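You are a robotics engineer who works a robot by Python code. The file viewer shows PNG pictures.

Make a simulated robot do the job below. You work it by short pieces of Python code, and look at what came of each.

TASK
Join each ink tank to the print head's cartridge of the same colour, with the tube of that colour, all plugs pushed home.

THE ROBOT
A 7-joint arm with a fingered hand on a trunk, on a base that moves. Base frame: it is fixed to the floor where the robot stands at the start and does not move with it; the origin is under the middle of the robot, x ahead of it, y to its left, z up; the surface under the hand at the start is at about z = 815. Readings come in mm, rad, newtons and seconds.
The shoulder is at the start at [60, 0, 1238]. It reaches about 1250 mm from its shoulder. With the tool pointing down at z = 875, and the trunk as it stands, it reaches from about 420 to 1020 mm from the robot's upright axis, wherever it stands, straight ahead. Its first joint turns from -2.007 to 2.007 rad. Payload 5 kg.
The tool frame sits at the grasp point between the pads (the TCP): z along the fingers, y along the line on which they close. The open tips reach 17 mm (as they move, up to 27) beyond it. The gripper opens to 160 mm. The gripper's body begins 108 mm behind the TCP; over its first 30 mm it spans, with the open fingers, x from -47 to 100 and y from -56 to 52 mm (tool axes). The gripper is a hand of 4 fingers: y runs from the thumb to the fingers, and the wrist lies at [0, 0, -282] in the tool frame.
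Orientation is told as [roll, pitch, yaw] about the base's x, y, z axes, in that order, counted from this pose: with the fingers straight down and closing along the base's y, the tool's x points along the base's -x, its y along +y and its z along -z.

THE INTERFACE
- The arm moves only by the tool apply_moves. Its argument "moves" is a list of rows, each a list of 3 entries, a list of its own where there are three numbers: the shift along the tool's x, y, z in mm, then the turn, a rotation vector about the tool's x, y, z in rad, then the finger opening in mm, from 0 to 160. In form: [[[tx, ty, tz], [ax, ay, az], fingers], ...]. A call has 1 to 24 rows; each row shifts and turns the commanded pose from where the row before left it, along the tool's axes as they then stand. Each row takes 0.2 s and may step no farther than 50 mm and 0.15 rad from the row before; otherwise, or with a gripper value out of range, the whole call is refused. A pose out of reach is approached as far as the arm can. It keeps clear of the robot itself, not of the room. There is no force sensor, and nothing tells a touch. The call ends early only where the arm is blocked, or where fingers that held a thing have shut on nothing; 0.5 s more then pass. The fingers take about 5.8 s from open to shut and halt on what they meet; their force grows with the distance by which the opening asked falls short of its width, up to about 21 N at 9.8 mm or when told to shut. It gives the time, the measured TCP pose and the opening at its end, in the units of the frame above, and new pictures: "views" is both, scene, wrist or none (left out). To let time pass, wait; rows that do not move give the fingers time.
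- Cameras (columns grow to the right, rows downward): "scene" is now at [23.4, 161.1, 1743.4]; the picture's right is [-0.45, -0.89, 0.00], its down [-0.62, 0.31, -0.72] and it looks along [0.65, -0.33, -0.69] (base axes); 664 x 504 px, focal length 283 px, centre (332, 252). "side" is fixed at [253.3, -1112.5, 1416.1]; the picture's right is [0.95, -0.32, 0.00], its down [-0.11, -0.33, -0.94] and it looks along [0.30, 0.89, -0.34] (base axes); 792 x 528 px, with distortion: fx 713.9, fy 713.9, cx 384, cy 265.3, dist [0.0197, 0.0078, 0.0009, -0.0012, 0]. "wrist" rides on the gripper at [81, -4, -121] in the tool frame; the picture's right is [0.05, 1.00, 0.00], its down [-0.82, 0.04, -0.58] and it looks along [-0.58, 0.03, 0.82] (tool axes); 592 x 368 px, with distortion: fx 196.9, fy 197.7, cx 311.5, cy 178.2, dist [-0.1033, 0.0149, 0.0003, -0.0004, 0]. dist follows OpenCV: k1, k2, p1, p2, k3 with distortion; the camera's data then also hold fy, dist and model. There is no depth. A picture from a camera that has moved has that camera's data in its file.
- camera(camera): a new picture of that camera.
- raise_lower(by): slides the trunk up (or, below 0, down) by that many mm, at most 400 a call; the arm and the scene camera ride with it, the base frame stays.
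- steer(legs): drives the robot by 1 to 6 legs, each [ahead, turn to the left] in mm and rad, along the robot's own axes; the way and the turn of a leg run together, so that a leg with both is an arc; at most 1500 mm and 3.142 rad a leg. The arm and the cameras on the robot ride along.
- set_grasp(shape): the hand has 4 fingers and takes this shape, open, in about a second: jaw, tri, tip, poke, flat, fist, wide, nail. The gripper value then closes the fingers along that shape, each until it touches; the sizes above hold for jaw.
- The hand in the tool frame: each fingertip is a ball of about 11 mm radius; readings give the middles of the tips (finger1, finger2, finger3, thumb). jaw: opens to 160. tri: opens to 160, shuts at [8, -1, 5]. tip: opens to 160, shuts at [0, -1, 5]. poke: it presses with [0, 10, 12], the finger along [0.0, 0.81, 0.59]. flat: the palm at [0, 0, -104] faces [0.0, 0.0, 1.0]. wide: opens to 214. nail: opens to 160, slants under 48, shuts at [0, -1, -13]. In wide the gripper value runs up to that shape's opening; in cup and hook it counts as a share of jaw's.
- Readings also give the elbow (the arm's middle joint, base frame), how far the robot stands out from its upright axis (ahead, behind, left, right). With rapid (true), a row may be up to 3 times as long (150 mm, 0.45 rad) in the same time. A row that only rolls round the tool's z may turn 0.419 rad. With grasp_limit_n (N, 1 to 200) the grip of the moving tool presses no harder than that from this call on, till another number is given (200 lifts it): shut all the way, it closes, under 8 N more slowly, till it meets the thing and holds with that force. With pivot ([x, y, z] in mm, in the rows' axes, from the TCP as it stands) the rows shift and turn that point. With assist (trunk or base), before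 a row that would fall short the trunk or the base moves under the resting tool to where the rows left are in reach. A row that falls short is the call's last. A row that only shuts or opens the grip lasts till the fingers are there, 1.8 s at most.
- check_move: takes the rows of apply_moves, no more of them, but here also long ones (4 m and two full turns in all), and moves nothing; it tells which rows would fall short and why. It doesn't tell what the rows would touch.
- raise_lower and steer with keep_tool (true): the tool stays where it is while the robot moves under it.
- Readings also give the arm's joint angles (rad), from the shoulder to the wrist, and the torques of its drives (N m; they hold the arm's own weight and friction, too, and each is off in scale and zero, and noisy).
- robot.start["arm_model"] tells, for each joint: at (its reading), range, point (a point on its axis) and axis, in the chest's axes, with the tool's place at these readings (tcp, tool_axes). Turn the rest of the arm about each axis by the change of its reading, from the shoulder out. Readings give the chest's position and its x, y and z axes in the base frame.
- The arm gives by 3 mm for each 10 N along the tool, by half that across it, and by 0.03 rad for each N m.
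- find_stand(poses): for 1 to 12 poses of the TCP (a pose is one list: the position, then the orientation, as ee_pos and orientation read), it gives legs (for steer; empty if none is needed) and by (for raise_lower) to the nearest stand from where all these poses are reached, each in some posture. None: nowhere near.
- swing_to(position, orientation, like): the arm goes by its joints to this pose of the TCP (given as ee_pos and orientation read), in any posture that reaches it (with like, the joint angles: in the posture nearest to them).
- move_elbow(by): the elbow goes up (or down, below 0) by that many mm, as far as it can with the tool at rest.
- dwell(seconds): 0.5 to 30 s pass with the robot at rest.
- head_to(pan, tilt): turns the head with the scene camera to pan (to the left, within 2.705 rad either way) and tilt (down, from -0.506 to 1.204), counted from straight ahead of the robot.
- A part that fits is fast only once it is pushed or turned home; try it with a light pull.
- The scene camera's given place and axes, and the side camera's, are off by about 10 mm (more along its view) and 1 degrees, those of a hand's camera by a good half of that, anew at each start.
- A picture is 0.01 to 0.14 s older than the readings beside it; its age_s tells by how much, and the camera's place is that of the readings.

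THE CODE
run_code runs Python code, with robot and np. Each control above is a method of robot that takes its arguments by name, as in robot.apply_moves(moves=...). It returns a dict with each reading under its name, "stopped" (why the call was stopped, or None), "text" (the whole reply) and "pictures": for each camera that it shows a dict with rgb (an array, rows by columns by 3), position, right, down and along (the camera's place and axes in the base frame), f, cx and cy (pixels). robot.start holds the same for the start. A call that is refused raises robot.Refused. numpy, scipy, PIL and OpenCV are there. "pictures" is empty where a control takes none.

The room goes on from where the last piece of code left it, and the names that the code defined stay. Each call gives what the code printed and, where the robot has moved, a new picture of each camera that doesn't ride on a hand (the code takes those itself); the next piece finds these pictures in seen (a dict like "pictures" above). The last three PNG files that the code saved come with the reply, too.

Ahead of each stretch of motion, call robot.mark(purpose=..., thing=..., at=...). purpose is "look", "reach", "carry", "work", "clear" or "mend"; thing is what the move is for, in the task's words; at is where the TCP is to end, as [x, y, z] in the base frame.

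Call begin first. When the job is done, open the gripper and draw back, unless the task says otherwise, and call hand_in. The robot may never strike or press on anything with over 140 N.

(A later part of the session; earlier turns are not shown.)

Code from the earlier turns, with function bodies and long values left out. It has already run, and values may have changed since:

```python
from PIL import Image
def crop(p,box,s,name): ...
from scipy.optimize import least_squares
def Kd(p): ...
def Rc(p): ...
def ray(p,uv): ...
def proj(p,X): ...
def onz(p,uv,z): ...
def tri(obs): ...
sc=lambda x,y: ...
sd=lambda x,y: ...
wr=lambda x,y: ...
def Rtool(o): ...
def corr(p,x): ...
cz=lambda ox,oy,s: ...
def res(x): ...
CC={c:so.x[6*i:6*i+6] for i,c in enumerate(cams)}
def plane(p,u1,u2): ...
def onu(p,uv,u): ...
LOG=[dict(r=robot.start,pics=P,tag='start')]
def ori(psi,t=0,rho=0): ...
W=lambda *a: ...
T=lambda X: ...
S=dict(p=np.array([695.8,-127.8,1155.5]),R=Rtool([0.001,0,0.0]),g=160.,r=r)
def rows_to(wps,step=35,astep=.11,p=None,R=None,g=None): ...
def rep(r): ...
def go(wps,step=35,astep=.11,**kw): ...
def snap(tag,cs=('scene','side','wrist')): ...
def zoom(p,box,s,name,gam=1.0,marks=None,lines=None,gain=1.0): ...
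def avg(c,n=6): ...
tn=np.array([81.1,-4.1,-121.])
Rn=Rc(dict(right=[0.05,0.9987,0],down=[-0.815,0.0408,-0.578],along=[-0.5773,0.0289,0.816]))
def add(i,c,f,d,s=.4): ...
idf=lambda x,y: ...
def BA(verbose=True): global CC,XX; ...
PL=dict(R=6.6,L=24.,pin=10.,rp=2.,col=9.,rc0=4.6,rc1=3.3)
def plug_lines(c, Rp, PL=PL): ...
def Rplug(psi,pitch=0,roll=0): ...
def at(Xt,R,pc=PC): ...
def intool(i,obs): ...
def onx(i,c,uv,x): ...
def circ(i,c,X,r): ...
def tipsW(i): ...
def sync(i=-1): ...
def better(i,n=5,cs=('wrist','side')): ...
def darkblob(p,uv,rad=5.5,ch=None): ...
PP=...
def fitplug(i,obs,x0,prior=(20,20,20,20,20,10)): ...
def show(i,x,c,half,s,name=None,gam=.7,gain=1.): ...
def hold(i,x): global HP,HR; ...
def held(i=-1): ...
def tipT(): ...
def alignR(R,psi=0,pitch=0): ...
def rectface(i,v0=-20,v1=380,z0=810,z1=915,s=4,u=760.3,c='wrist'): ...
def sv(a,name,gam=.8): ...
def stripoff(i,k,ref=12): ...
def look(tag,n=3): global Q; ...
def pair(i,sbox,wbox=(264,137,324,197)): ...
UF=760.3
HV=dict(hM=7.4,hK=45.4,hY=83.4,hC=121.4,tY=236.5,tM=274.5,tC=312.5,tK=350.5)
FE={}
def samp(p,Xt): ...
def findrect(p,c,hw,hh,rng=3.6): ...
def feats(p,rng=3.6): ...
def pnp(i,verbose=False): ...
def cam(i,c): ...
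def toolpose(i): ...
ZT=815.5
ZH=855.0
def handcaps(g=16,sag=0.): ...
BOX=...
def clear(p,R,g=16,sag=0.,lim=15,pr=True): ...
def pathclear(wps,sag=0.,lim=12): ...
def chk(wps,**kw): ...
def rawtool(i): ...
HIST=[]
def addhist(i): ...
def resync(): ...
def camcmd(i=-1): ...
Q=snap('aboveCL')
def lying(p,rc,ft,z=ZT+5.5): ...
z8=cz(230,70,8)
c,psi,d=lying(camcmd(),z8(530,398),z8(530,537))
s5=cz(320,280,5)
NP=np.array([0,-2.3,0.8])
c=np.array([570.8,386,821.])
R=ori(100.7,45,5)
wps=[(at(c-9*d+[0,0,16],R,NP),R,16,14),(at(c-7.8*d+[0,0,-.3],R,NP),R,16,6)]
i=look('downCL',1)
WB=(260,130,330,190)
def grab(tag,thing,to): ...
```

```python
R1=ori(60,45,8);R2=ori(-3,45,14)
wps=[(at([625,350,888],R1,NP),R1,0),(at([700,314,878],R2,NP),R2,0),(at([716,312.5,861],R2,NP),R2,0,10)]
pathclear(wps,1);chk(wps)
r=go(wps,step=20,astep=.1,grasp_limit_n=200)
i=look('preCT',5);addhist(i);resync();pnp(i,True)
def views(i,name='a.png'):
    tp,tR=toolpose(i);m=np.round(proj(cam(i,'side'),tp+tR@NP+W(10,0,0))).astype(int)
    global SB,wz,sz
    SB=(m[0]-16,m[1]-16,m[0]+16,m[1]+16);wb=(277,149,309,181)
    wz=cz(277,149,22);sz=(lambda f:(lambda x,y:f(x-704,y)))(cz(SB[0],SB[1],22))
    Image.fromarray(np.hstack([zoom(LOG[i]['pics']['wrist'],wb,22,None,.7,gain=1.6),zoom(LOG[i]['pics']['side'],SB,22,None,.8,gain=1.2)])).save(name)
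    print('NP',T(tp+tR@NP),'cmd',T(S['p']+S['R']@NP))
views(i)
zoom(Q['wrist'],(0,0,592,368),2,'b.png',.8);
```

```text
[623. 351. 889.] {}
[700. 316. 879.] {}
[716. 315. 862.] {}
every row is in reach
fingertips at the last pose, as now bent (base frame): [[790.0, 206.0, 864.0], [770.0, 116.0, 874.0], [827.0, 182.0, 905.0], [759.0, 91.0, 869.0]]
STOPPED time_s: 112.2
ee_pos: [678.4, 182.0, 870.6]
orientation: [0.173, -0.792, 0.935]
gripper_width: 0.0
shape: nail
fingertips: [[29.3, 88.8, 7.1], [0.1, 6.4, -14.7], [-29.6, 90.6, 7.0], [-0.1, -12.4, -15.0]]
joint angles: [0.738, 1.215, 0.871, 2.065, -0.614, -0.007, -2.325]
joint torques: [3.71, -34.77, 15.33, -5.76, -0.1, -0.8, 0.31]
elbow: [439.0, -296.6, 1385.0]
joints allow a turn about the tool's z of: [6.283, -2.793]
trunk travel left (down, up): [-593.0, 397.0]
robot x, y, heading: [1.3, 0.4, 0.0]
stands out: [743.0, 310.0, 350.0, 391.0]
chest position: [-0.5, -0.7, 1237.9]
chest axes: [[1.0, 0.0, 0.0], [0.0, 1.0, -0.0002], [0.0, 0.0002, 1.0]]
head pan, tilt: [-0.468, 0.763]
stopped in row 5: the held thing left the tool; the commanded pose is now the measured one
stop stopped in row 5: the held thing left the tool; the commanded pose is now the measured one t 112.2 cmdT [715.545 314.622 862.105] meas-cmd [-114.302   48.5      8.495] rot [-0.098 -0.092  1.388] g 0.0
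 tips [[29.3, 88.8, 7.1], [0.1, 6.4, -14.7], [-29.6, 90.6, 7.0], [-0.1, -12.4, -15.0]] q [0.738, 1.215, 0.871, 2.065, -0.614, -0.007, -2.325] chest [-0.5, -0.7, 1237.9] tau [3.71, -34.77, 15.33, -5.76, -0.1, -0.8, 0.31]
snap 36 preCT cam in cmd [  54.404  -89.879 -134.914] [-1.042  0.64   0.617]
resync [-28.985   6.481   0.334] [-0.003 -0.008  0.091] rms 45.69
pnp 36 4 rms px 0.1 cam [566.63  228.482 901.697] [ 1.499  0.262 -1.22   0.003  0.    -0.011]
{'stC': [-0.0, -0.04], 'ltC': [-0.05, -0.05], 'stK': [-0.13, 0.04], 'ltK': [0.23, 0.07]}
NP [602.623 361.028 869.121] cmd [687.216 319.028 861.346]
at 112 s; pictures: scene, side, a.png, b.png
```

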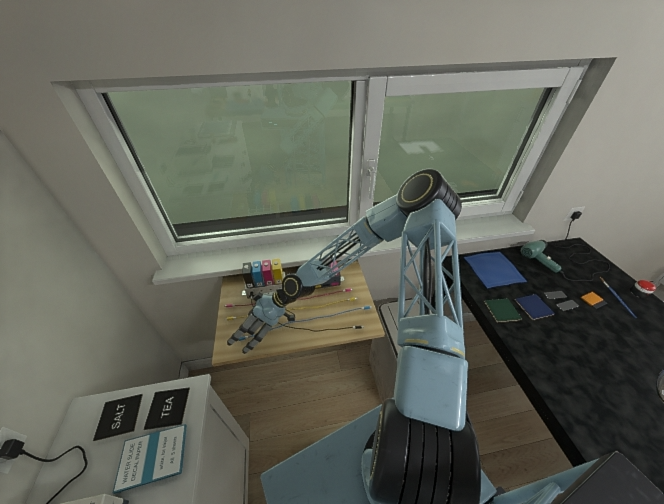

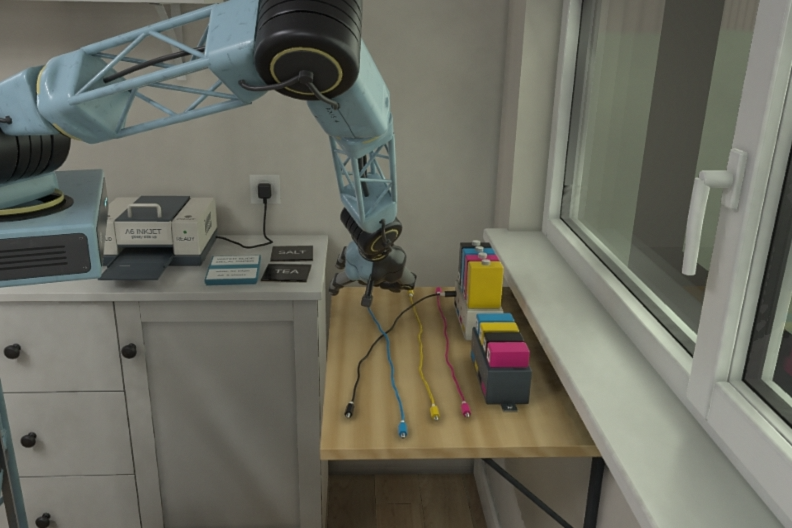

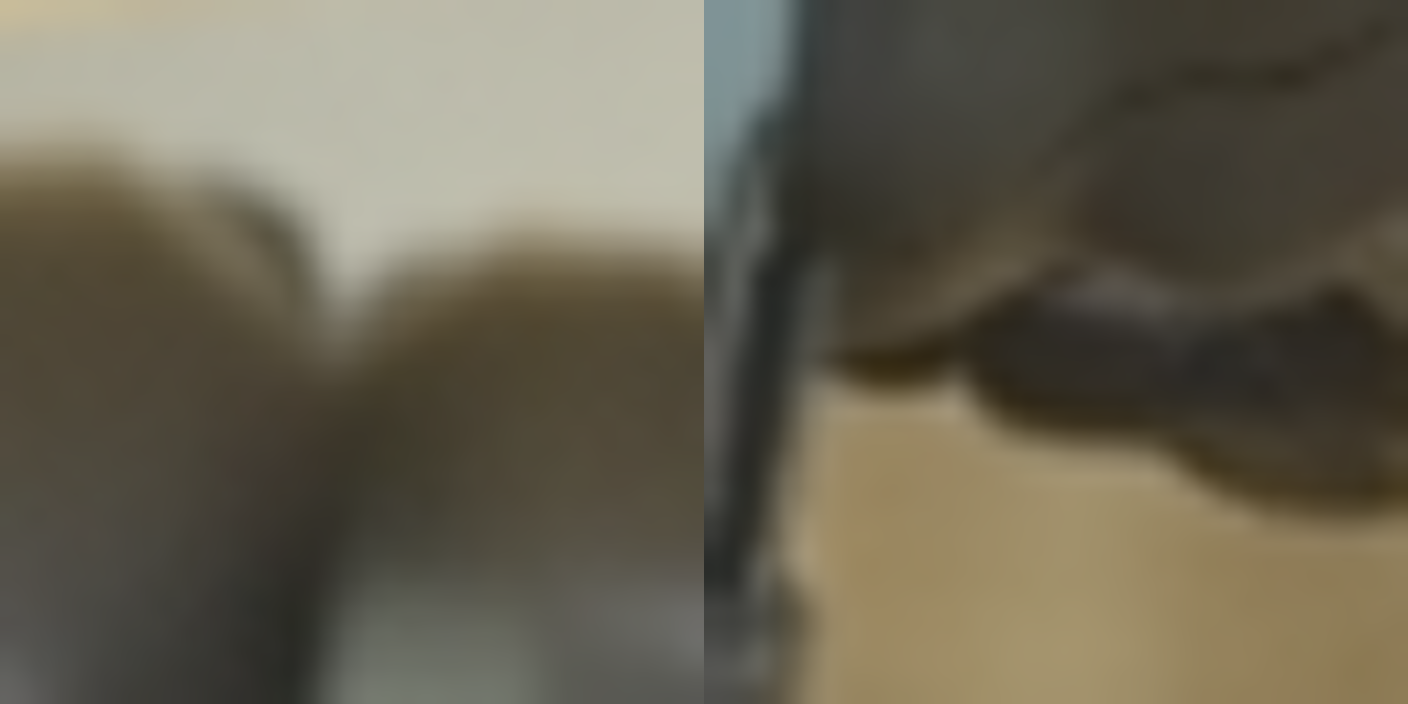

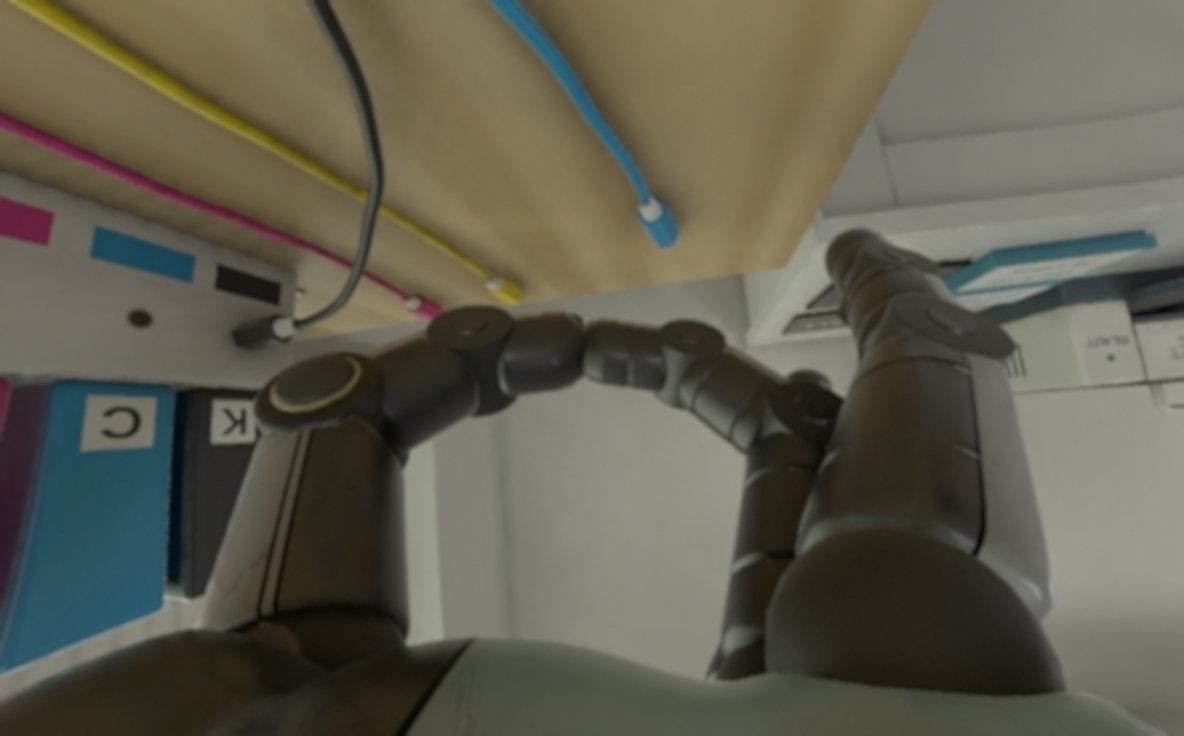

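```python
class Stop(Exception): pass
def go(wps,step=35,astep=.11,**kw):
    rows,p,R,g=rows_to(wps,step,astep)
    for i in range(0,len(rows),24):
        r=robot.apply_moves(moves=rows[i:i+24],**kw)
        if r['stopped']:
            S.update(p=np.array(r['ee_pos']),R=Rtool(r['orientation']),g=g,r=r);HIST.clear();rep(r);raise Stop(r['stopped'])
    S.update(p=p,R=R,g=g,r=r);rep(r);return r
HIST.clear();S['p'],S['R']=toolpose(36);LOG[36]['p']=S['p'].copy();LOG[36]['R']=S['R'].copy();addhist(36);resync()
def camlog(i):
    l=LOG[i];q=dict(l['pics']['wrist']);q['position']=l['p']+l['R']@tn;q['right'],q['down'],q['along']=(l['R']@Rn).T;return corr(q,CC['wrist'])
z10=cz(260,130,10)
p32=camlog(32);p32['position']=p32['position']+W(-.12,.25,.51)
X,e=tri([(p32,z8(530,398)),(camlog(33),z10(335,328))]);l=LOG[33];D=T(X-(l['p']+l['R']@NP));print('cyan rear rel NP along',D@d,'z',D[2],T(X))
print('nail',onx(36,'wrist',wz(310,230),4),onx(36,'wrist',wz(310,230),0),onx(36,'wrist',wz(420,250),4))
c,psi,d=lying(camcmd(36),wr(654,212),wr(667,246));lying(cam(36,'wrist'),wr(654,212),wr(667,246))
zoom(LOG[36]['pics']['wrist'],(305,85,355,135),14,'a.png',.7,lines=[proj(camcmd(36),l) for l in plug_lines(W(c),Rplug(psi))])
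zoom(LOG[36]['pics']['wrist'],(50,135,160,190),12,'b.png',.7,gain=1.3)
Image.fromarray(np.hstack([zoom(LOG[j]['pics']['wrist'],(275,148,313,184),13,None,.6,gain=1.7) for j in (10,11,35)])).save('c.png')
```

```text
resync [1.281 1.545 0.198] [ 0.006  0.01  -0.003] rms 0.4
cyan rear rel NP along -6.666289852487318 z 0.7251071944363048 [573.556 371.798 821.425]
nail [ 4.    -4.258  0.212] [ 0.    -4.878  7.092] [ 4.    -0.7   -0.737]
lying [575.741 389.56  821.   ] 96.91675649120717 22.95260837476044
lying [574.752 386.37  821.   ] 97.42882648887058 22.39014427197806
at 112 s; pictures: a.png, b.png, c.png
```

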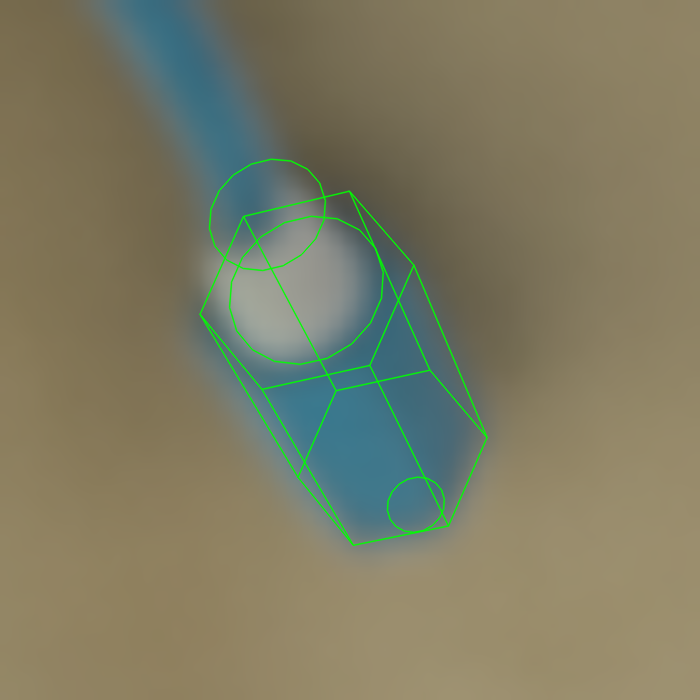

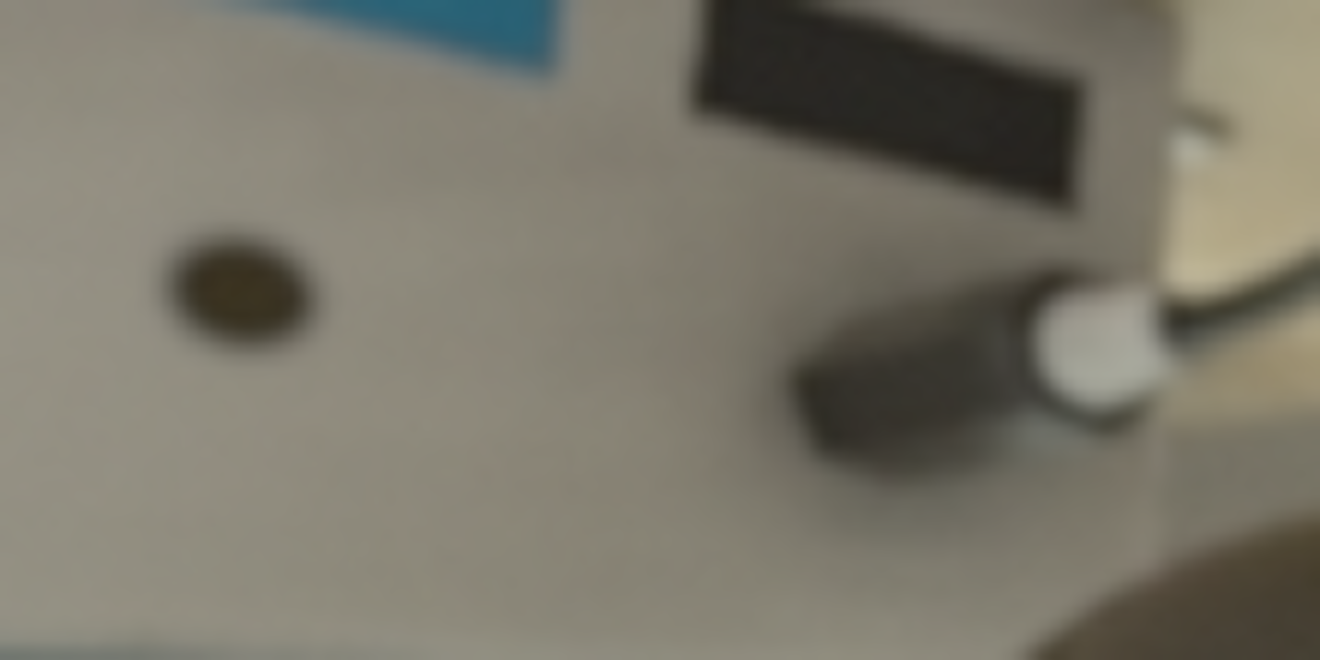

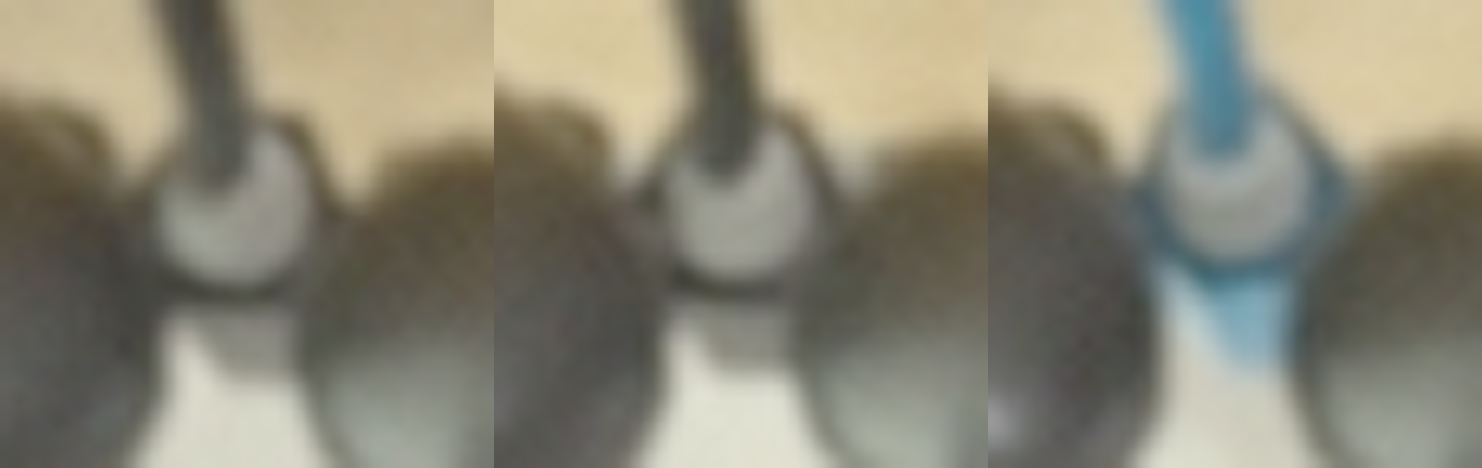

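```python
def inscheck(k,psi,t,rho,du=-18,sag=1.2,lim=5):
    R=ori(psi,t,rho);B=dict(BOX)
    left={'tC':'tK','tM':'tC','tY':'tM','hY':'hC','hK':'hY','hM':'hK'}.get(k)
    if left: BOX['nb']=([727,HV[left]-6,849],[760,HV[left]+6,860.5])
    o=clear(at([UF+du,HV[k],ZH],R,NP),R,4,sag,lim,False);BOX.clear();BOX.update(B)
    return dict(sorted(((a,b) for a,b in o.items() if a[:2] not in('yL','mL','yR','mR')),key=lambda a:a[1])[:3])
for k,rhos in [('tC',(14,)),('hC',(25,35)),('hY',(15,25)),('hK',(35,42)),('hM',(35,42)),('tM',(12,)),('tY',(12,))]:
    for t in (20,30,45):
        for rho in rhos: print(k,t,rho,inscheck(k,0,t,rho))
```

```text
tC 20 14 {'tanks:f31': 2.3, 'tanks:f32': 2.3}
tC 30 14 {}
tC 45 14 {'pK:f20': 3.4, 'nb:f20': 3.6}
hC 20 25 {'tanks:f30': -0.4}
hC 20 35 {}
hC 30 25 {'tanks:f30': 1.7}
hC 30 35 {}
hC 45 25 {'tanks:f30': 4.5}
hC 45 35 {}
hY 20 15 {}
hY 20 25 {}
hY 30 15 {}
hY 30 25 {}
hY 45 15 {'nb:f20': 4.2}
hY 45 25 {}
hK 20 35 {'cart:f30': 2.5}
hK 20 42 {}
hK 30 35 {}
hK 30 42 {}
hK 45 35 {}
hK 45 42 {}
hM 20 35 {'cart:f30': 2.5}
hM 20 42 {}
hM 30 35 {}
hM 30 42 {}
hM 45 35 {}
hM 45 42 {}
tM 20 12 {'tanks:f30': -13.2, 'tanks:f31': -11.5, 'hold:f30': -5.7}
tM 30 12 {'tanks:f30': -11.3, 'tanks:f31': -5.7, 'hold:f30': -0.8}
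tM 45 12 {'tanks:f30': -8.1, 'nb:f20': 2.5, 'tanks:f31': 3.8}
tY 20 12 {'tanks:f30': -17.7, 'tanks:f31': -11.5, 'hold:f30': -5.7}
tY 30 12 {'tanks:f30': -16.8, 'tanks:f31': -5.7, 'hold:f30': -0.8}
tY 45 12 {'tanks:f30': -12.6, 'pK:f10': -5.7, 'nb:f20': 2.5}
at 112 s; pictures: none, as the robot has not moved
```

```python
c=np.array([575.2,387.5,821]);psi=97.3;d=np.array([np.cos(np.radians(psi)),np.sin(np.radians(psi)),0])
R=ori(psi,35,2)
robot.mark(purpose='mend',thing='cyan tube, plug for the tank',at=list(W(c-9*d)))
wps=[(at(c-12*d+[0,0,30],R,NP),R,16,8)]
pathclear(wps)
r=go(wps,astep=.08)
i=look('aboveCL2',1);addhist(i);resync()
def above(i,c,psi,name='a.png'):
    global az
    p=camcmd(i);m=np.round(proj(p,W(c))).astype(int);box=(m[0]-22,m[1]-22,m[0]+22,m[1]+22);az=cz(box[0],box[1],16)
    Image.fromarray(np.hstack([zoom(p,box,16,None,.7,gain=1.3),zoom(p,box,16,None,.7,gain=1.3,lines=[proj(p,l) for l in plug_lines(W(c),Rplug(psi))])])).save(name)
above(i,c,psi)
```

```text
[575. 375. 852.] {}
stop None t 114.0 cmdT [574.526 374.853 851.735] meas-cmd [-0.806  1.032  0.265] rot [0.001 0.002 0.002] g 16.6
 tips [[30.3, 117.3, -8.9], [0.3, 19.4, -11.4], [-30.1, 125.3, -14.9], [-0.8, -20.9, -14.8]] q [0.63, 1.196, 0.88, 1.977, -0.731, 0.283, -2.447] chest [-0.5, -0.9, 1238.0] tau [2.98, -35.91, 15.68, -6.37, 0.25, -1.14, 0.57]
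snap 37 aboveCL2 cam in cmd [  83.024   -3.996 -120.314] [-0.495 -0.467  1.466]
resync [-0.334 -0.044 -0.266] [0.001 0.001 0.001] rms 0.55
at 114 s; pictures: scene, side, a.png
```

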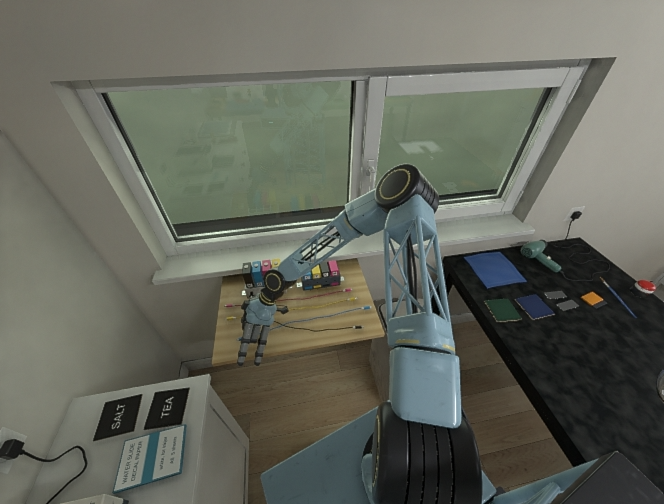

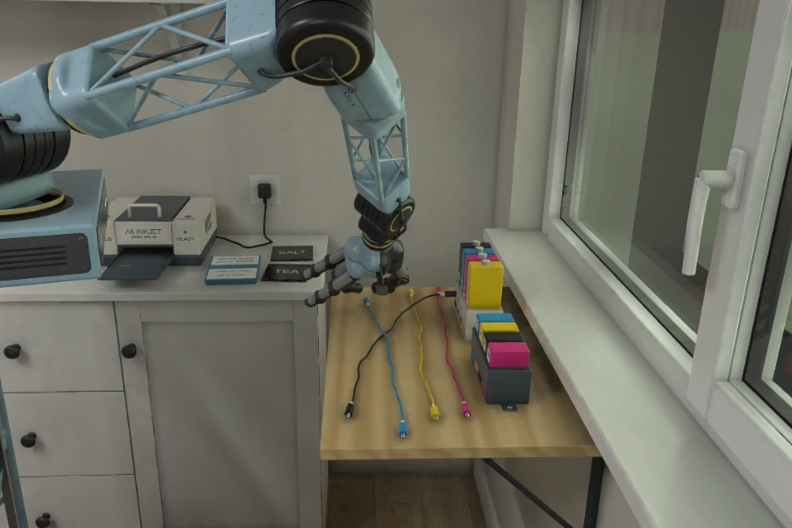

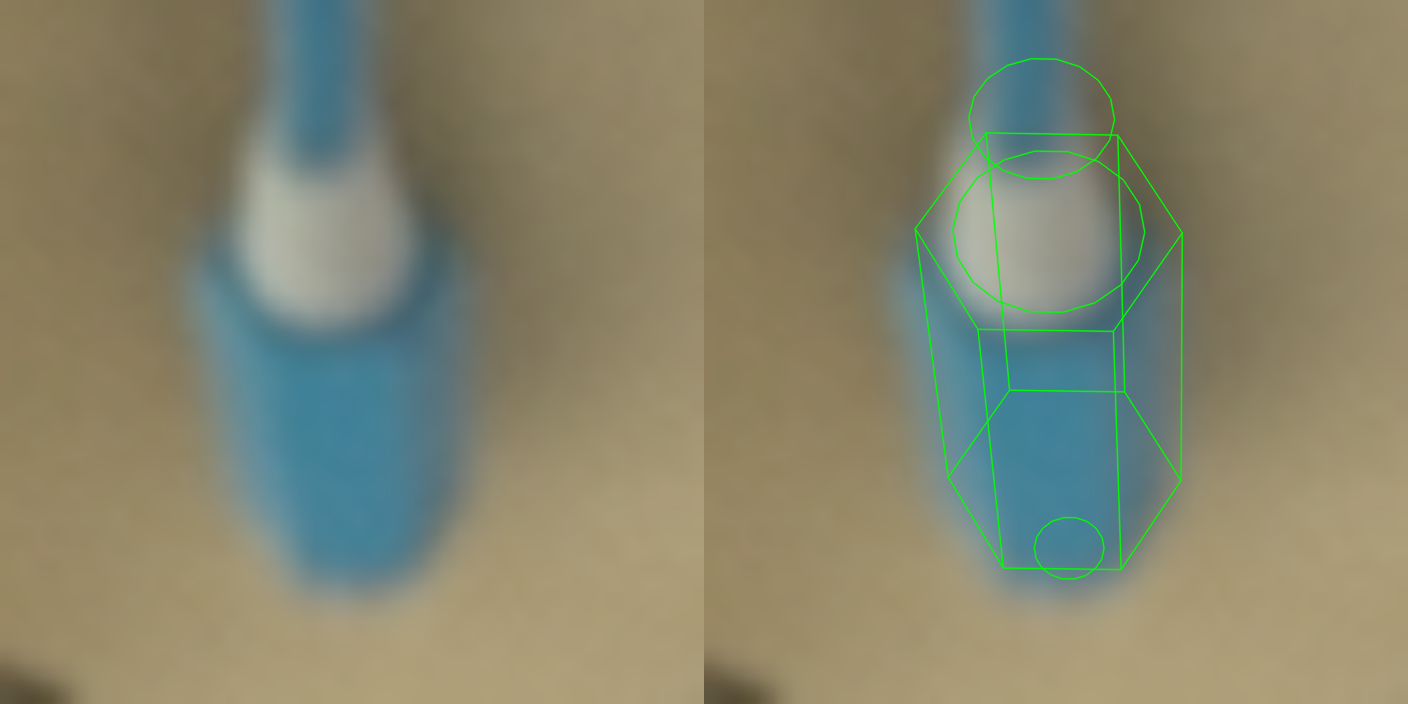

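```python
pA=camcmd(i);uvA=az(327,252)
c,psi,d=lying(pA,uvA,az(355,597))
R=ori(psi,35,2)
wps=[(at(c-10*d+[0,0,10],R,NP),R,16,10),(at(c-9.8*d+[0,0,-1.8],R,NP),R,16,4)]
r=go(wps)
i=look('downCL2',3)
def dview(i,ref=8): Image.fromarray(np.hstack([zoom(LOG[j]['pics']['wrist'],(270,143,320,187),14,None,.7,gain=1.4) for j in (i,ref)])).save('a.png')
dz=cz(270,143,14);dview(i)
```

```text
lying [575.474 390.181 821.   ] 98.72752890988588 25.564241942675686
stop None t 115.6 cmdT [574.781 379.695 819.935] meas-cmd [-0.083  0.011 -0.035] rot [ 0.003  0.002 -0.008] g 16.3
 tips [[29.4, 124.7, -15.0], [0.3, 19.4, -11.4], [-30.1, 125.3, -14.9], [-0.8, -20.9, -14.8]] q [0.606, 1.25, 0.852, 1.941, -0.757, 0.274, -2.464] chest [-0.2, -0.8, 1238.0] tau [2.18, -37.53, 15.2, -5.41, 0.21, -0.64, 0.31]
snap 38 downCL2 cam in cmd [  82.381   -3.096 -122.025] [-0.49  -0.473  1.472]
at 116 s; pictures: scene, side, a.png
```

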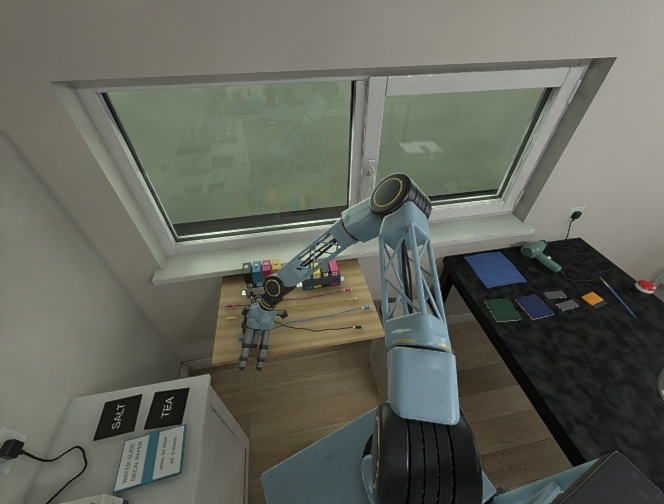

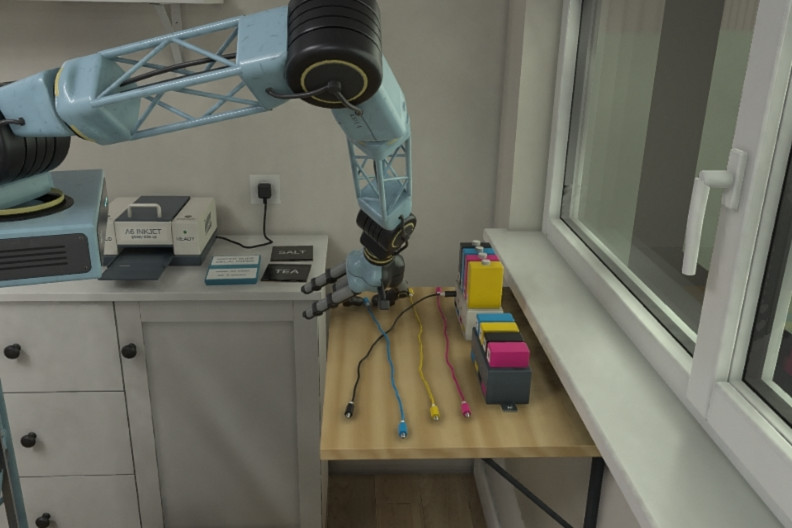

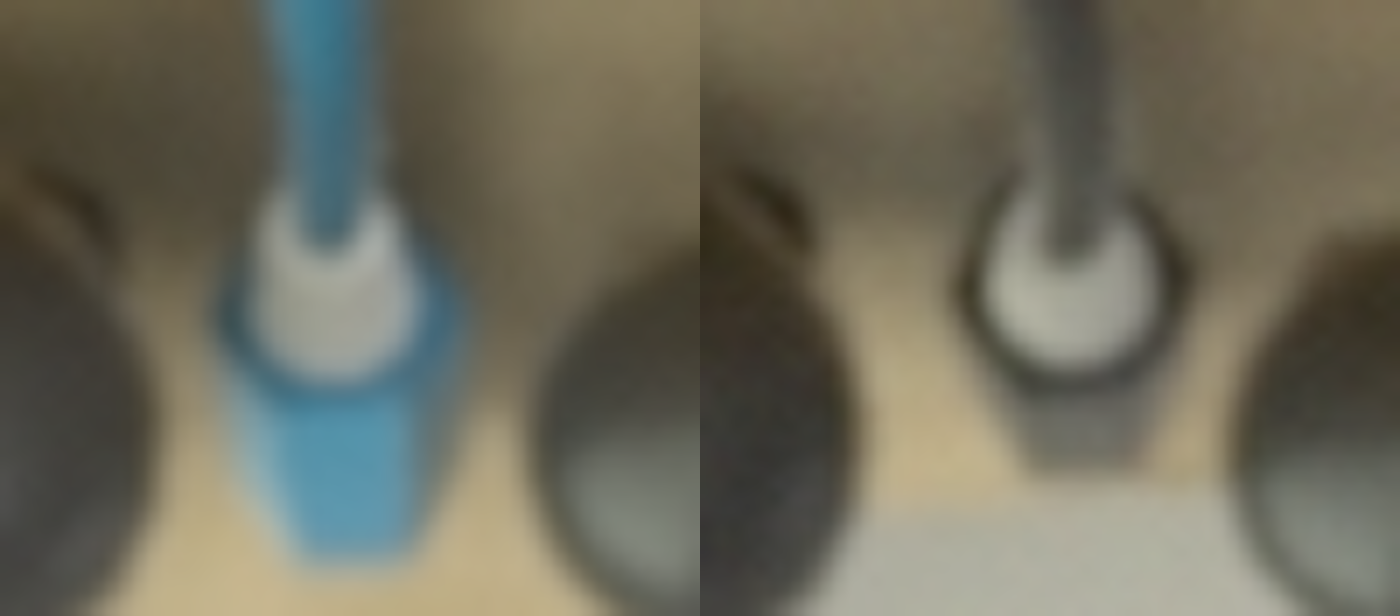

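```python
def rel(i,uv):
    X,e=tri([(pA,uvA),(camcmd(i),uv)]);D=T(X-(S['p']+S['R']@NP));D2=T(onz(camcmd(i),uv,821)-(S['p']+S['R']@NP))
    print('rear rel NP: along %.1f side %.1f z %.1f | on plane along %.1f'%(D@d,D@np.cross([0,0,1],d),D[2],D2@d),T(X))
rel(i,dz(337,312))
X,e=tri([(pA,az(355,597)),(camcmd(i),dz(356,566))]);D=T(X-(S['p']+S['R']@NP));print(D@d,D[2])
```

```text
rear rel NP: along -5.0 side 0.3 z 3.1 | on plane along -2.0 [577.453 375.478 822.335]
23.270447030800586 6.909738313702292
at 116 s; pictures: none, as the robot has not moved
```

```python
def grab(tag,thing,to,dzz=0,lim=8):
    r=go([(S['p']+[0,0,dzz],None,None),(S['p']+[0,0,dzz],None,0),(S['p']+[0,0,dzz],None,0)][0 if dzz else 1:],grasp_limit_n=lim)
    j1=look('shut'+tag,1)
    robot.mark(purpose='carry',thing=thing,at=list(W(to)))
    r=go([(S['p']+[0,0,18],None,0,6)])
    j2=look('lift'+tag,1);dview(j1,j2)
grab('CL2','cyan tube, plug for the tank',[740,312.5,855],-1.5)
```

```text
stop None t 117.5 cmdT [574.781 379.695 818.435] meas-cmd [-0.427  0.12   0.965] rot [ 0.003  0.002 -0.008] g 5.6
 tips [[30.2, 106.3, -1.1], [0.1, 12.4, -11.6], [-30.4, 107.0, -1.0], [0.0, -16.9, -13.4]] q [0.604, 1.25, 0.85, 1.939, -0.757, 0.272, -2.464] chest [-0.3, -0.9, 1238.0] tau [3.94, -37.76, 16.72, -5.74, 0.04, -0.51, 0.2]
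snap 39 shutCL2 cam in cmd [  80.932   -4.164 -120.689] [-0.49  -0.472  1.473]
stop None t 118.5 cmdT [574.781 379.695 836.435] meas-cmd [0.243 1.042 0.365] rot [0.002 0.001 0.002] g 5.6
 tips [[30.5, 98.2, 4.3], [0.1, 12.4, -11.6], [-30.4, 102.8, 1.7], [0.0, -16.9, -13.4]] q [0.616, 1.229, 0.876, 1.95, -0.75, 0.297, -2.463] chest [-0.5, -0.9, 1238.0] tau [3.51, -36.05, 16.82, -6.39, 0.38, -0.53, 0.35]
snap 40 liftCL2 cam in cmd [  82.28    -5.203 -122.044] [-0.495 -0.467  1.465]
at 118 s; pictures: scene, side, a.png
```

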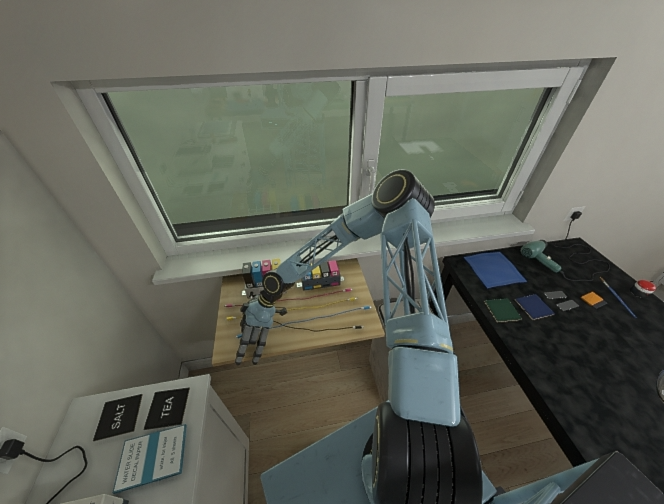

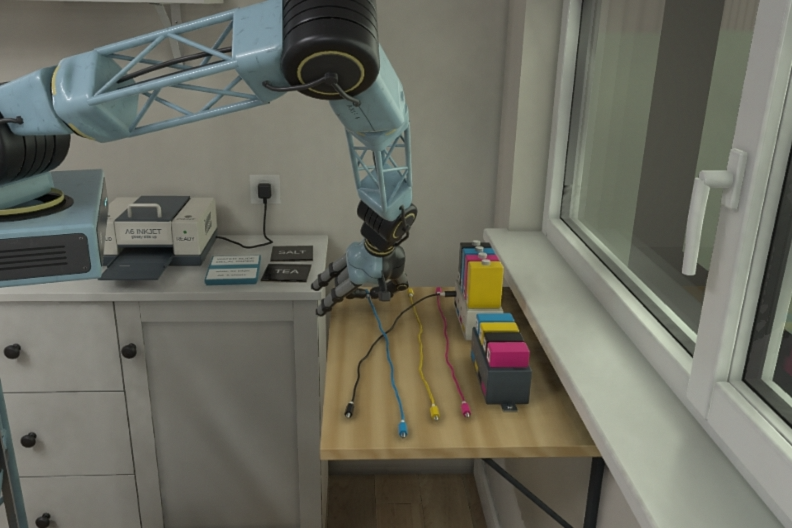

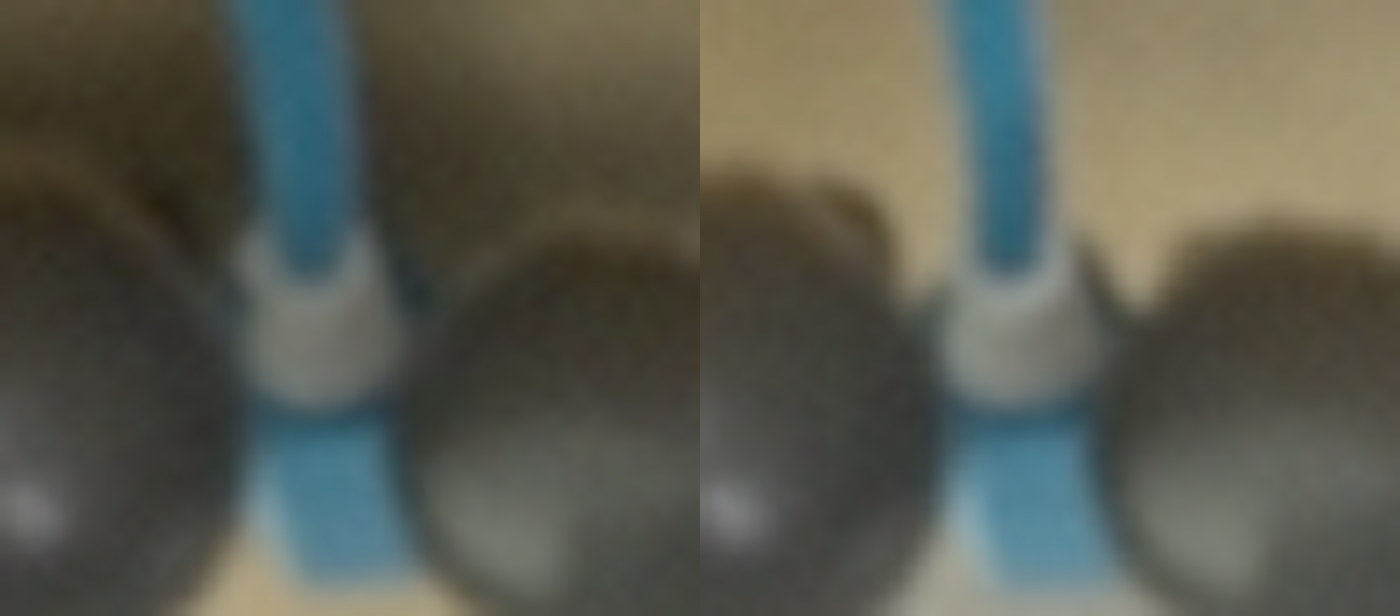

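```python
R1=ori(58,35,8);R2=ori(-2,35,13)
wps=[(at([628,350,885],R1,NP),R1,0),(at([700,314,872],R2,NP),R2,0),(at([716,312.5,855],R2,NP),R2,0,10)]
pathclear(wps,1)
r=go(wps,step=20,astep=.1,grasp_limit_n=11)
i=look('preCT',5);addhist(i);resync();pnp(i,True)
def views(i,name='a.png'):
    tp,tR=toolpose(i);m=np.round(proj(cam(i,'side'),tp+tR@NP+W(10,0,0))).astype(int)
    global SB,wz,sz
    SB=(m[0]-16,m[1]-16,m[0]+16,m[1]+16);wb=(272,149,316,193)
    wz=cz(272,149,16);sz=(lambda f:(lambda x,y:f(x-704,y)))(cz(SB[0],SB[1],22))
    Image.fromarray(np.hstack([zoom(LOG[i]['pics']['wrist'],wb,16,None,.7,gain=1.5),zoom(LOG[i]['pics']['side'],SB,22,None,.8,gain=1.2)])).save(name)
    print('NP',T(tp+tR@NP),'cmd',T(S['p']+S['R']@NP))
views(i)
zoom(Q['wrist'],(0,0,592,368),2,'b.png',.8);
```

```text
[626. 351. 886.] {}
[700. 316. 873.] {}
[716. 315. 856.] {}
stop None t 123.3 cmdT [715.614 314.608 856.156] meas-cmd [-1.785 -0.362  0.644] rot [-0.005  0.001 -0.002] g 4.5
 tips [[30.8, 94.3, 5.0], [0.1, 12.4, -11.6], [-29.8, 94.9, 5.0], [0.0, -16.9, -13.4]] q [0.044, 0.909, 0.278, 2.042, 0.545, -0.518, -1.7] chest [0.1, 1.2, 1238.0] tau [4.23, -37.62, 5.4, -11.69, -0.55, -1.1, 0.18]
snap 41 preCT cam in cmd [  82.043   -5.929 -121.066] [-0.487 -0.469  1.464]
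resync [-0.491 -0.458 -0.056] [-0.002  0.001 -0.001] rms 0.69
pnp 41 10 rms px 0.24 cam [585.413 312.723 911.7  ] [ 1.525  0.374 -0.642 -0.009  0.003 -0.001]
{'shK': [-0.11, -0.11], 'lhK': [-0.23, 0.25], 'shY': [0.15, -0.09], 'lhY': [0.13, 0.12], 'shC': [0.31, -0.13], 'lhC': [0.58, 0.03], 'ltY': [-0.2, -0.01], 'ltM': [-0.21, 0.05], 'ltC': [-0.3, -0.05], 'stK': [0.61, -0.06]}
NP [715.109 312.234 855.989] cmd [715.507 312.039 854.948]
at 123 s; pictures: scene, side, a.png, b.png
```

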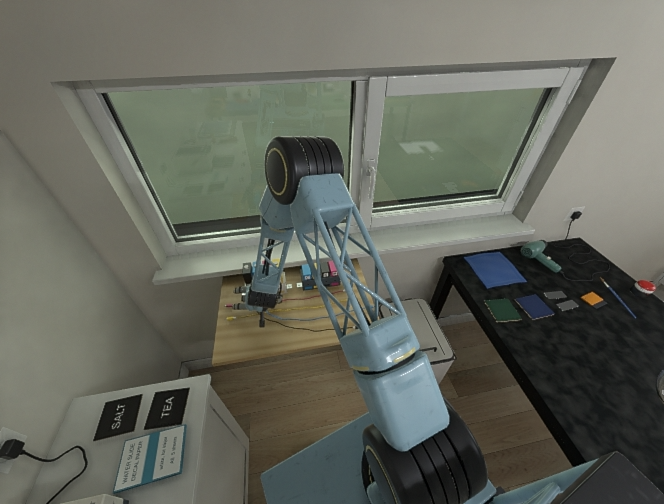

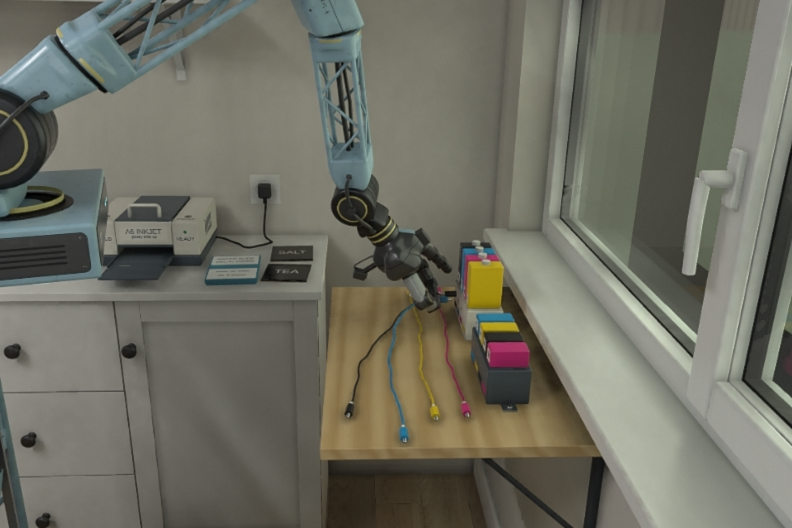

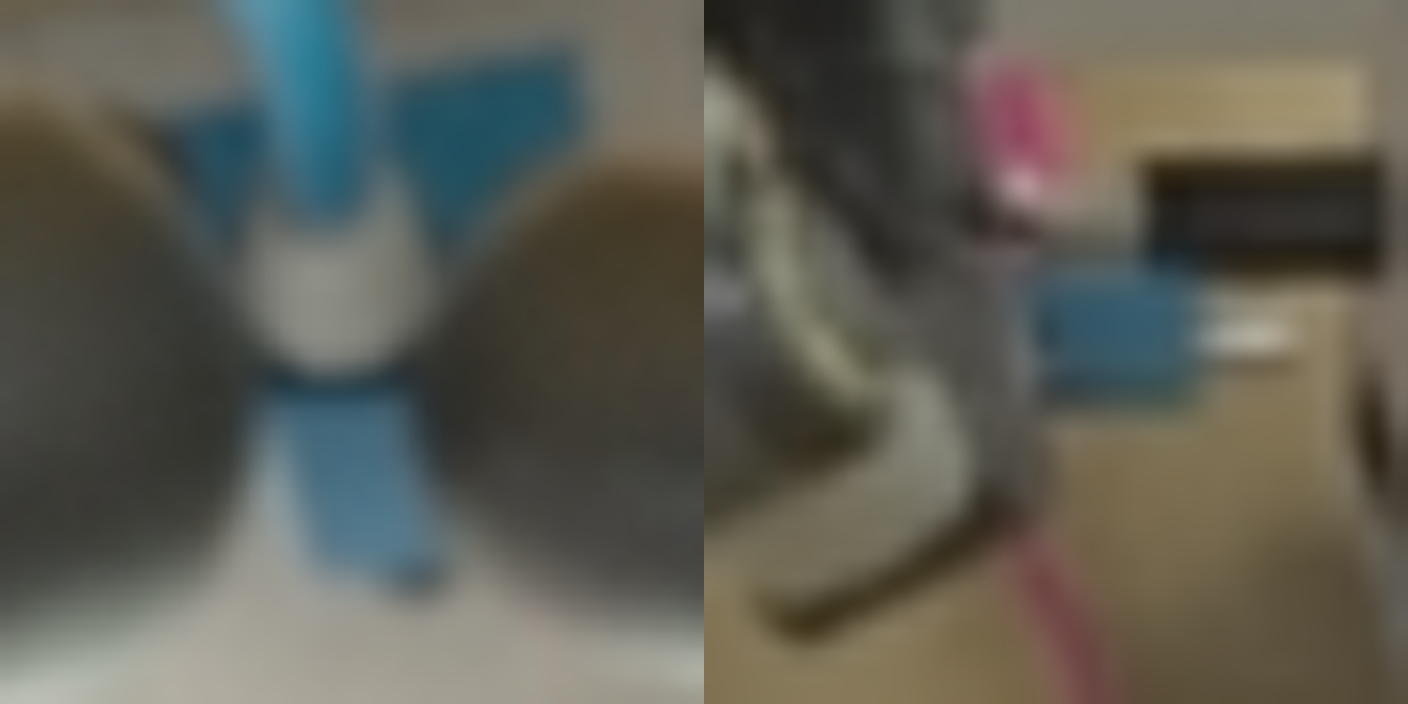

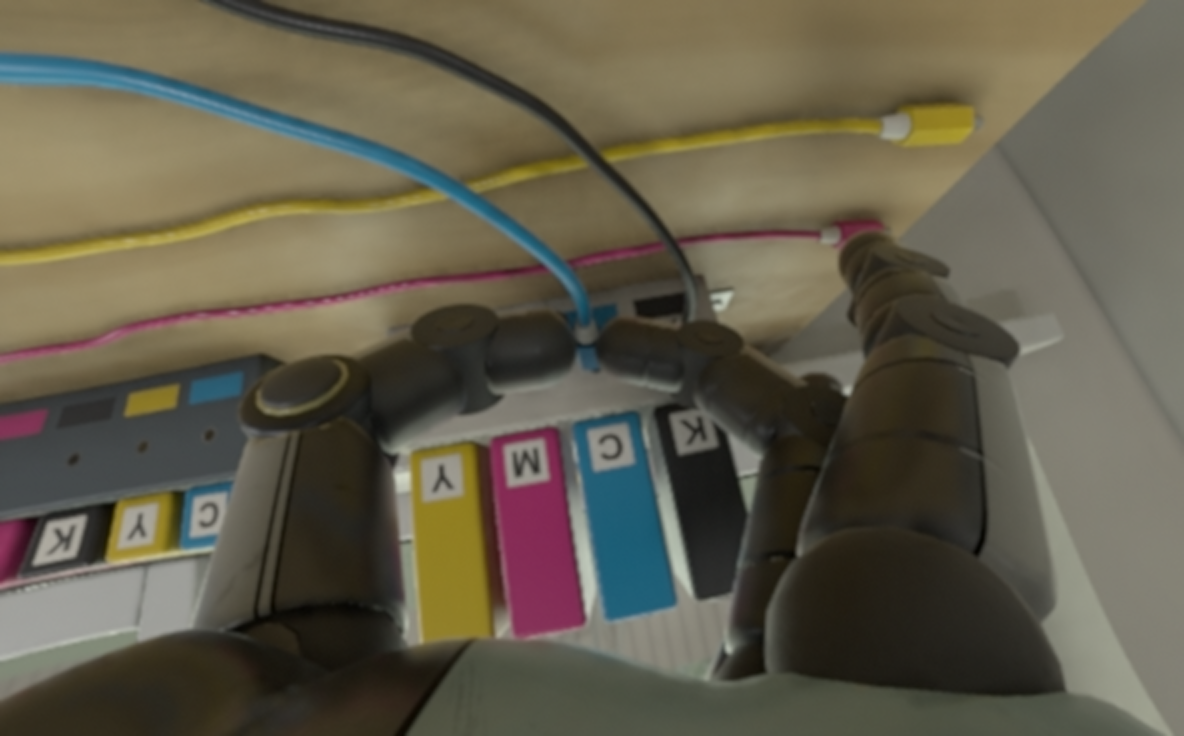

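```python
def faceBA(ids,skip=()):
    data={j:{k:f[0] for k,f in feats(cam(j,'wrist'),2.5).items() if (j,k) not in skip} for j in ids}
    P0={j:corr(LOG[j]['pics']['wrist'],CC['wrist']) for j in ids}
    def pos(k,m):
        X=FE[k][0].copy()
        if k[0]=='l': X+= [m[0],0,m[1]] if k[1]=='t' else [m[2],0,m[3]]
        if k[1]=='h': X+=[0,m[4],m[5]]
        return X
    def res(x):
        r=[x[:6]/1.5]
        for n,j in enumerate(ids):
            y=x[6+6*n:12+6*n];Xs=np.array([W(pos(k,x[:6])) for k in data[j]])
            r+=[((proj(corr(P0[j],y),Xs)-np.array(list(data[j].values())))/.12).ravel(),y[:3]/1.5,y[3:]/.006]
        return np.concatenate(r)
    so=least_squares(res,np.zeros(6+6*len(ids)),x_scale='jac',loss='soft_l1',f_scale=2);print(so.x[:6],so.cost,len(so.fun))
    for k in FE: FE[k]=(pos(k,so.x[:6]),)+FE[k][1:]
faceBA([12,13,14,16,19,36,41],[(41,'stK')])
pnp(19);pnp(41,True)
PP['tip']=(21.,0,0);PL['pin']=9.
print('black ref side',proj(cam(i,'side'),W(750,350.5,855)),sz(1280,217))
print('black ref wrist',onu(cam(19,'wrist'),cz(278,149,22)(343,268),736.3))
x=fitplug(i,[('wrist','rtop',wz(339,398),.3),('wrist','rc',wz(337,288),(.4,.8)),('wrist','ftop',wz(381,580),(.4,.3)),('wrist','fTR',wz(318,580),.6),('wrist','col',wz(318,200),(.5,1)),
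 ('side','fc',np.array(sz(1205,337))-[0,.3],.3),('side','tip',np.array(sz(1298,343))-[0,.3],(.5,.3))],[725,312,858,0,0,10],prior=(20,20,20,20,20,3))
Image.fromarray(np.hstack([show(i,x,'wrist',22,16,gain=1.5),show(i,x,'side',16,22)])).save('a.png')
print('hole px',(proj(cam(i,'wrist'),W(UF,312.5,ZH))+.5-[272,149])*16)
```

```text
[ 0.676 -0.159  0.437 -0.197 -0.788 -0.042] 11.911637682944876 158
pnp 19 7 rms px 0.03 cam [606.121 357.752 890.366] [ 0.537  1.105  1.086 -0.002 -0.003 -0.001]
pnp 41 10 rms px 0.19 cam [586.053 313.098 912.82 ] [ 2.099  1.558 -0.369 -0.003 -0.    -0.001]
{'shK': [-0.05, 0.03], 'lhK': [-0.1, 0.04], 'shY': [0.02, 0.07], 'lhY': [0.0, -0.06], 'shC': [0.04, 0.07], 'lhC': [0.27, -0.09], 'ltY': [-0.01, -0.05], 'ltM': [-0.1, 0.03], 'ltC': [-0.27, -0.03], 'stK': [0.73, -0.01]}
black ref side [450.773 293.005] (np.float64(450.6818181818182), np.float64(293.3636363636364))
black ref wrist [736.3   350.56  855.352]
plug [725.685 311.407 859.011   0.077   1.309   8.475] tip [746.68  311.435 859.491] res [-0.1  0.5  0.1 -0.4 -0.3 -0.6 -0.2 -0.1  0.1 -0.4  0.1  0.   0.5 -1.2]
wrist (np.int64(272), np.int64(151), np.int64(316), np.int64(195)) 16
side (np.int64(425), np.int64(283), np.int64(457), np.int64(315)) 22
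hole px [410.548 528.53 ]
at 123 s; pictures: a.png
```

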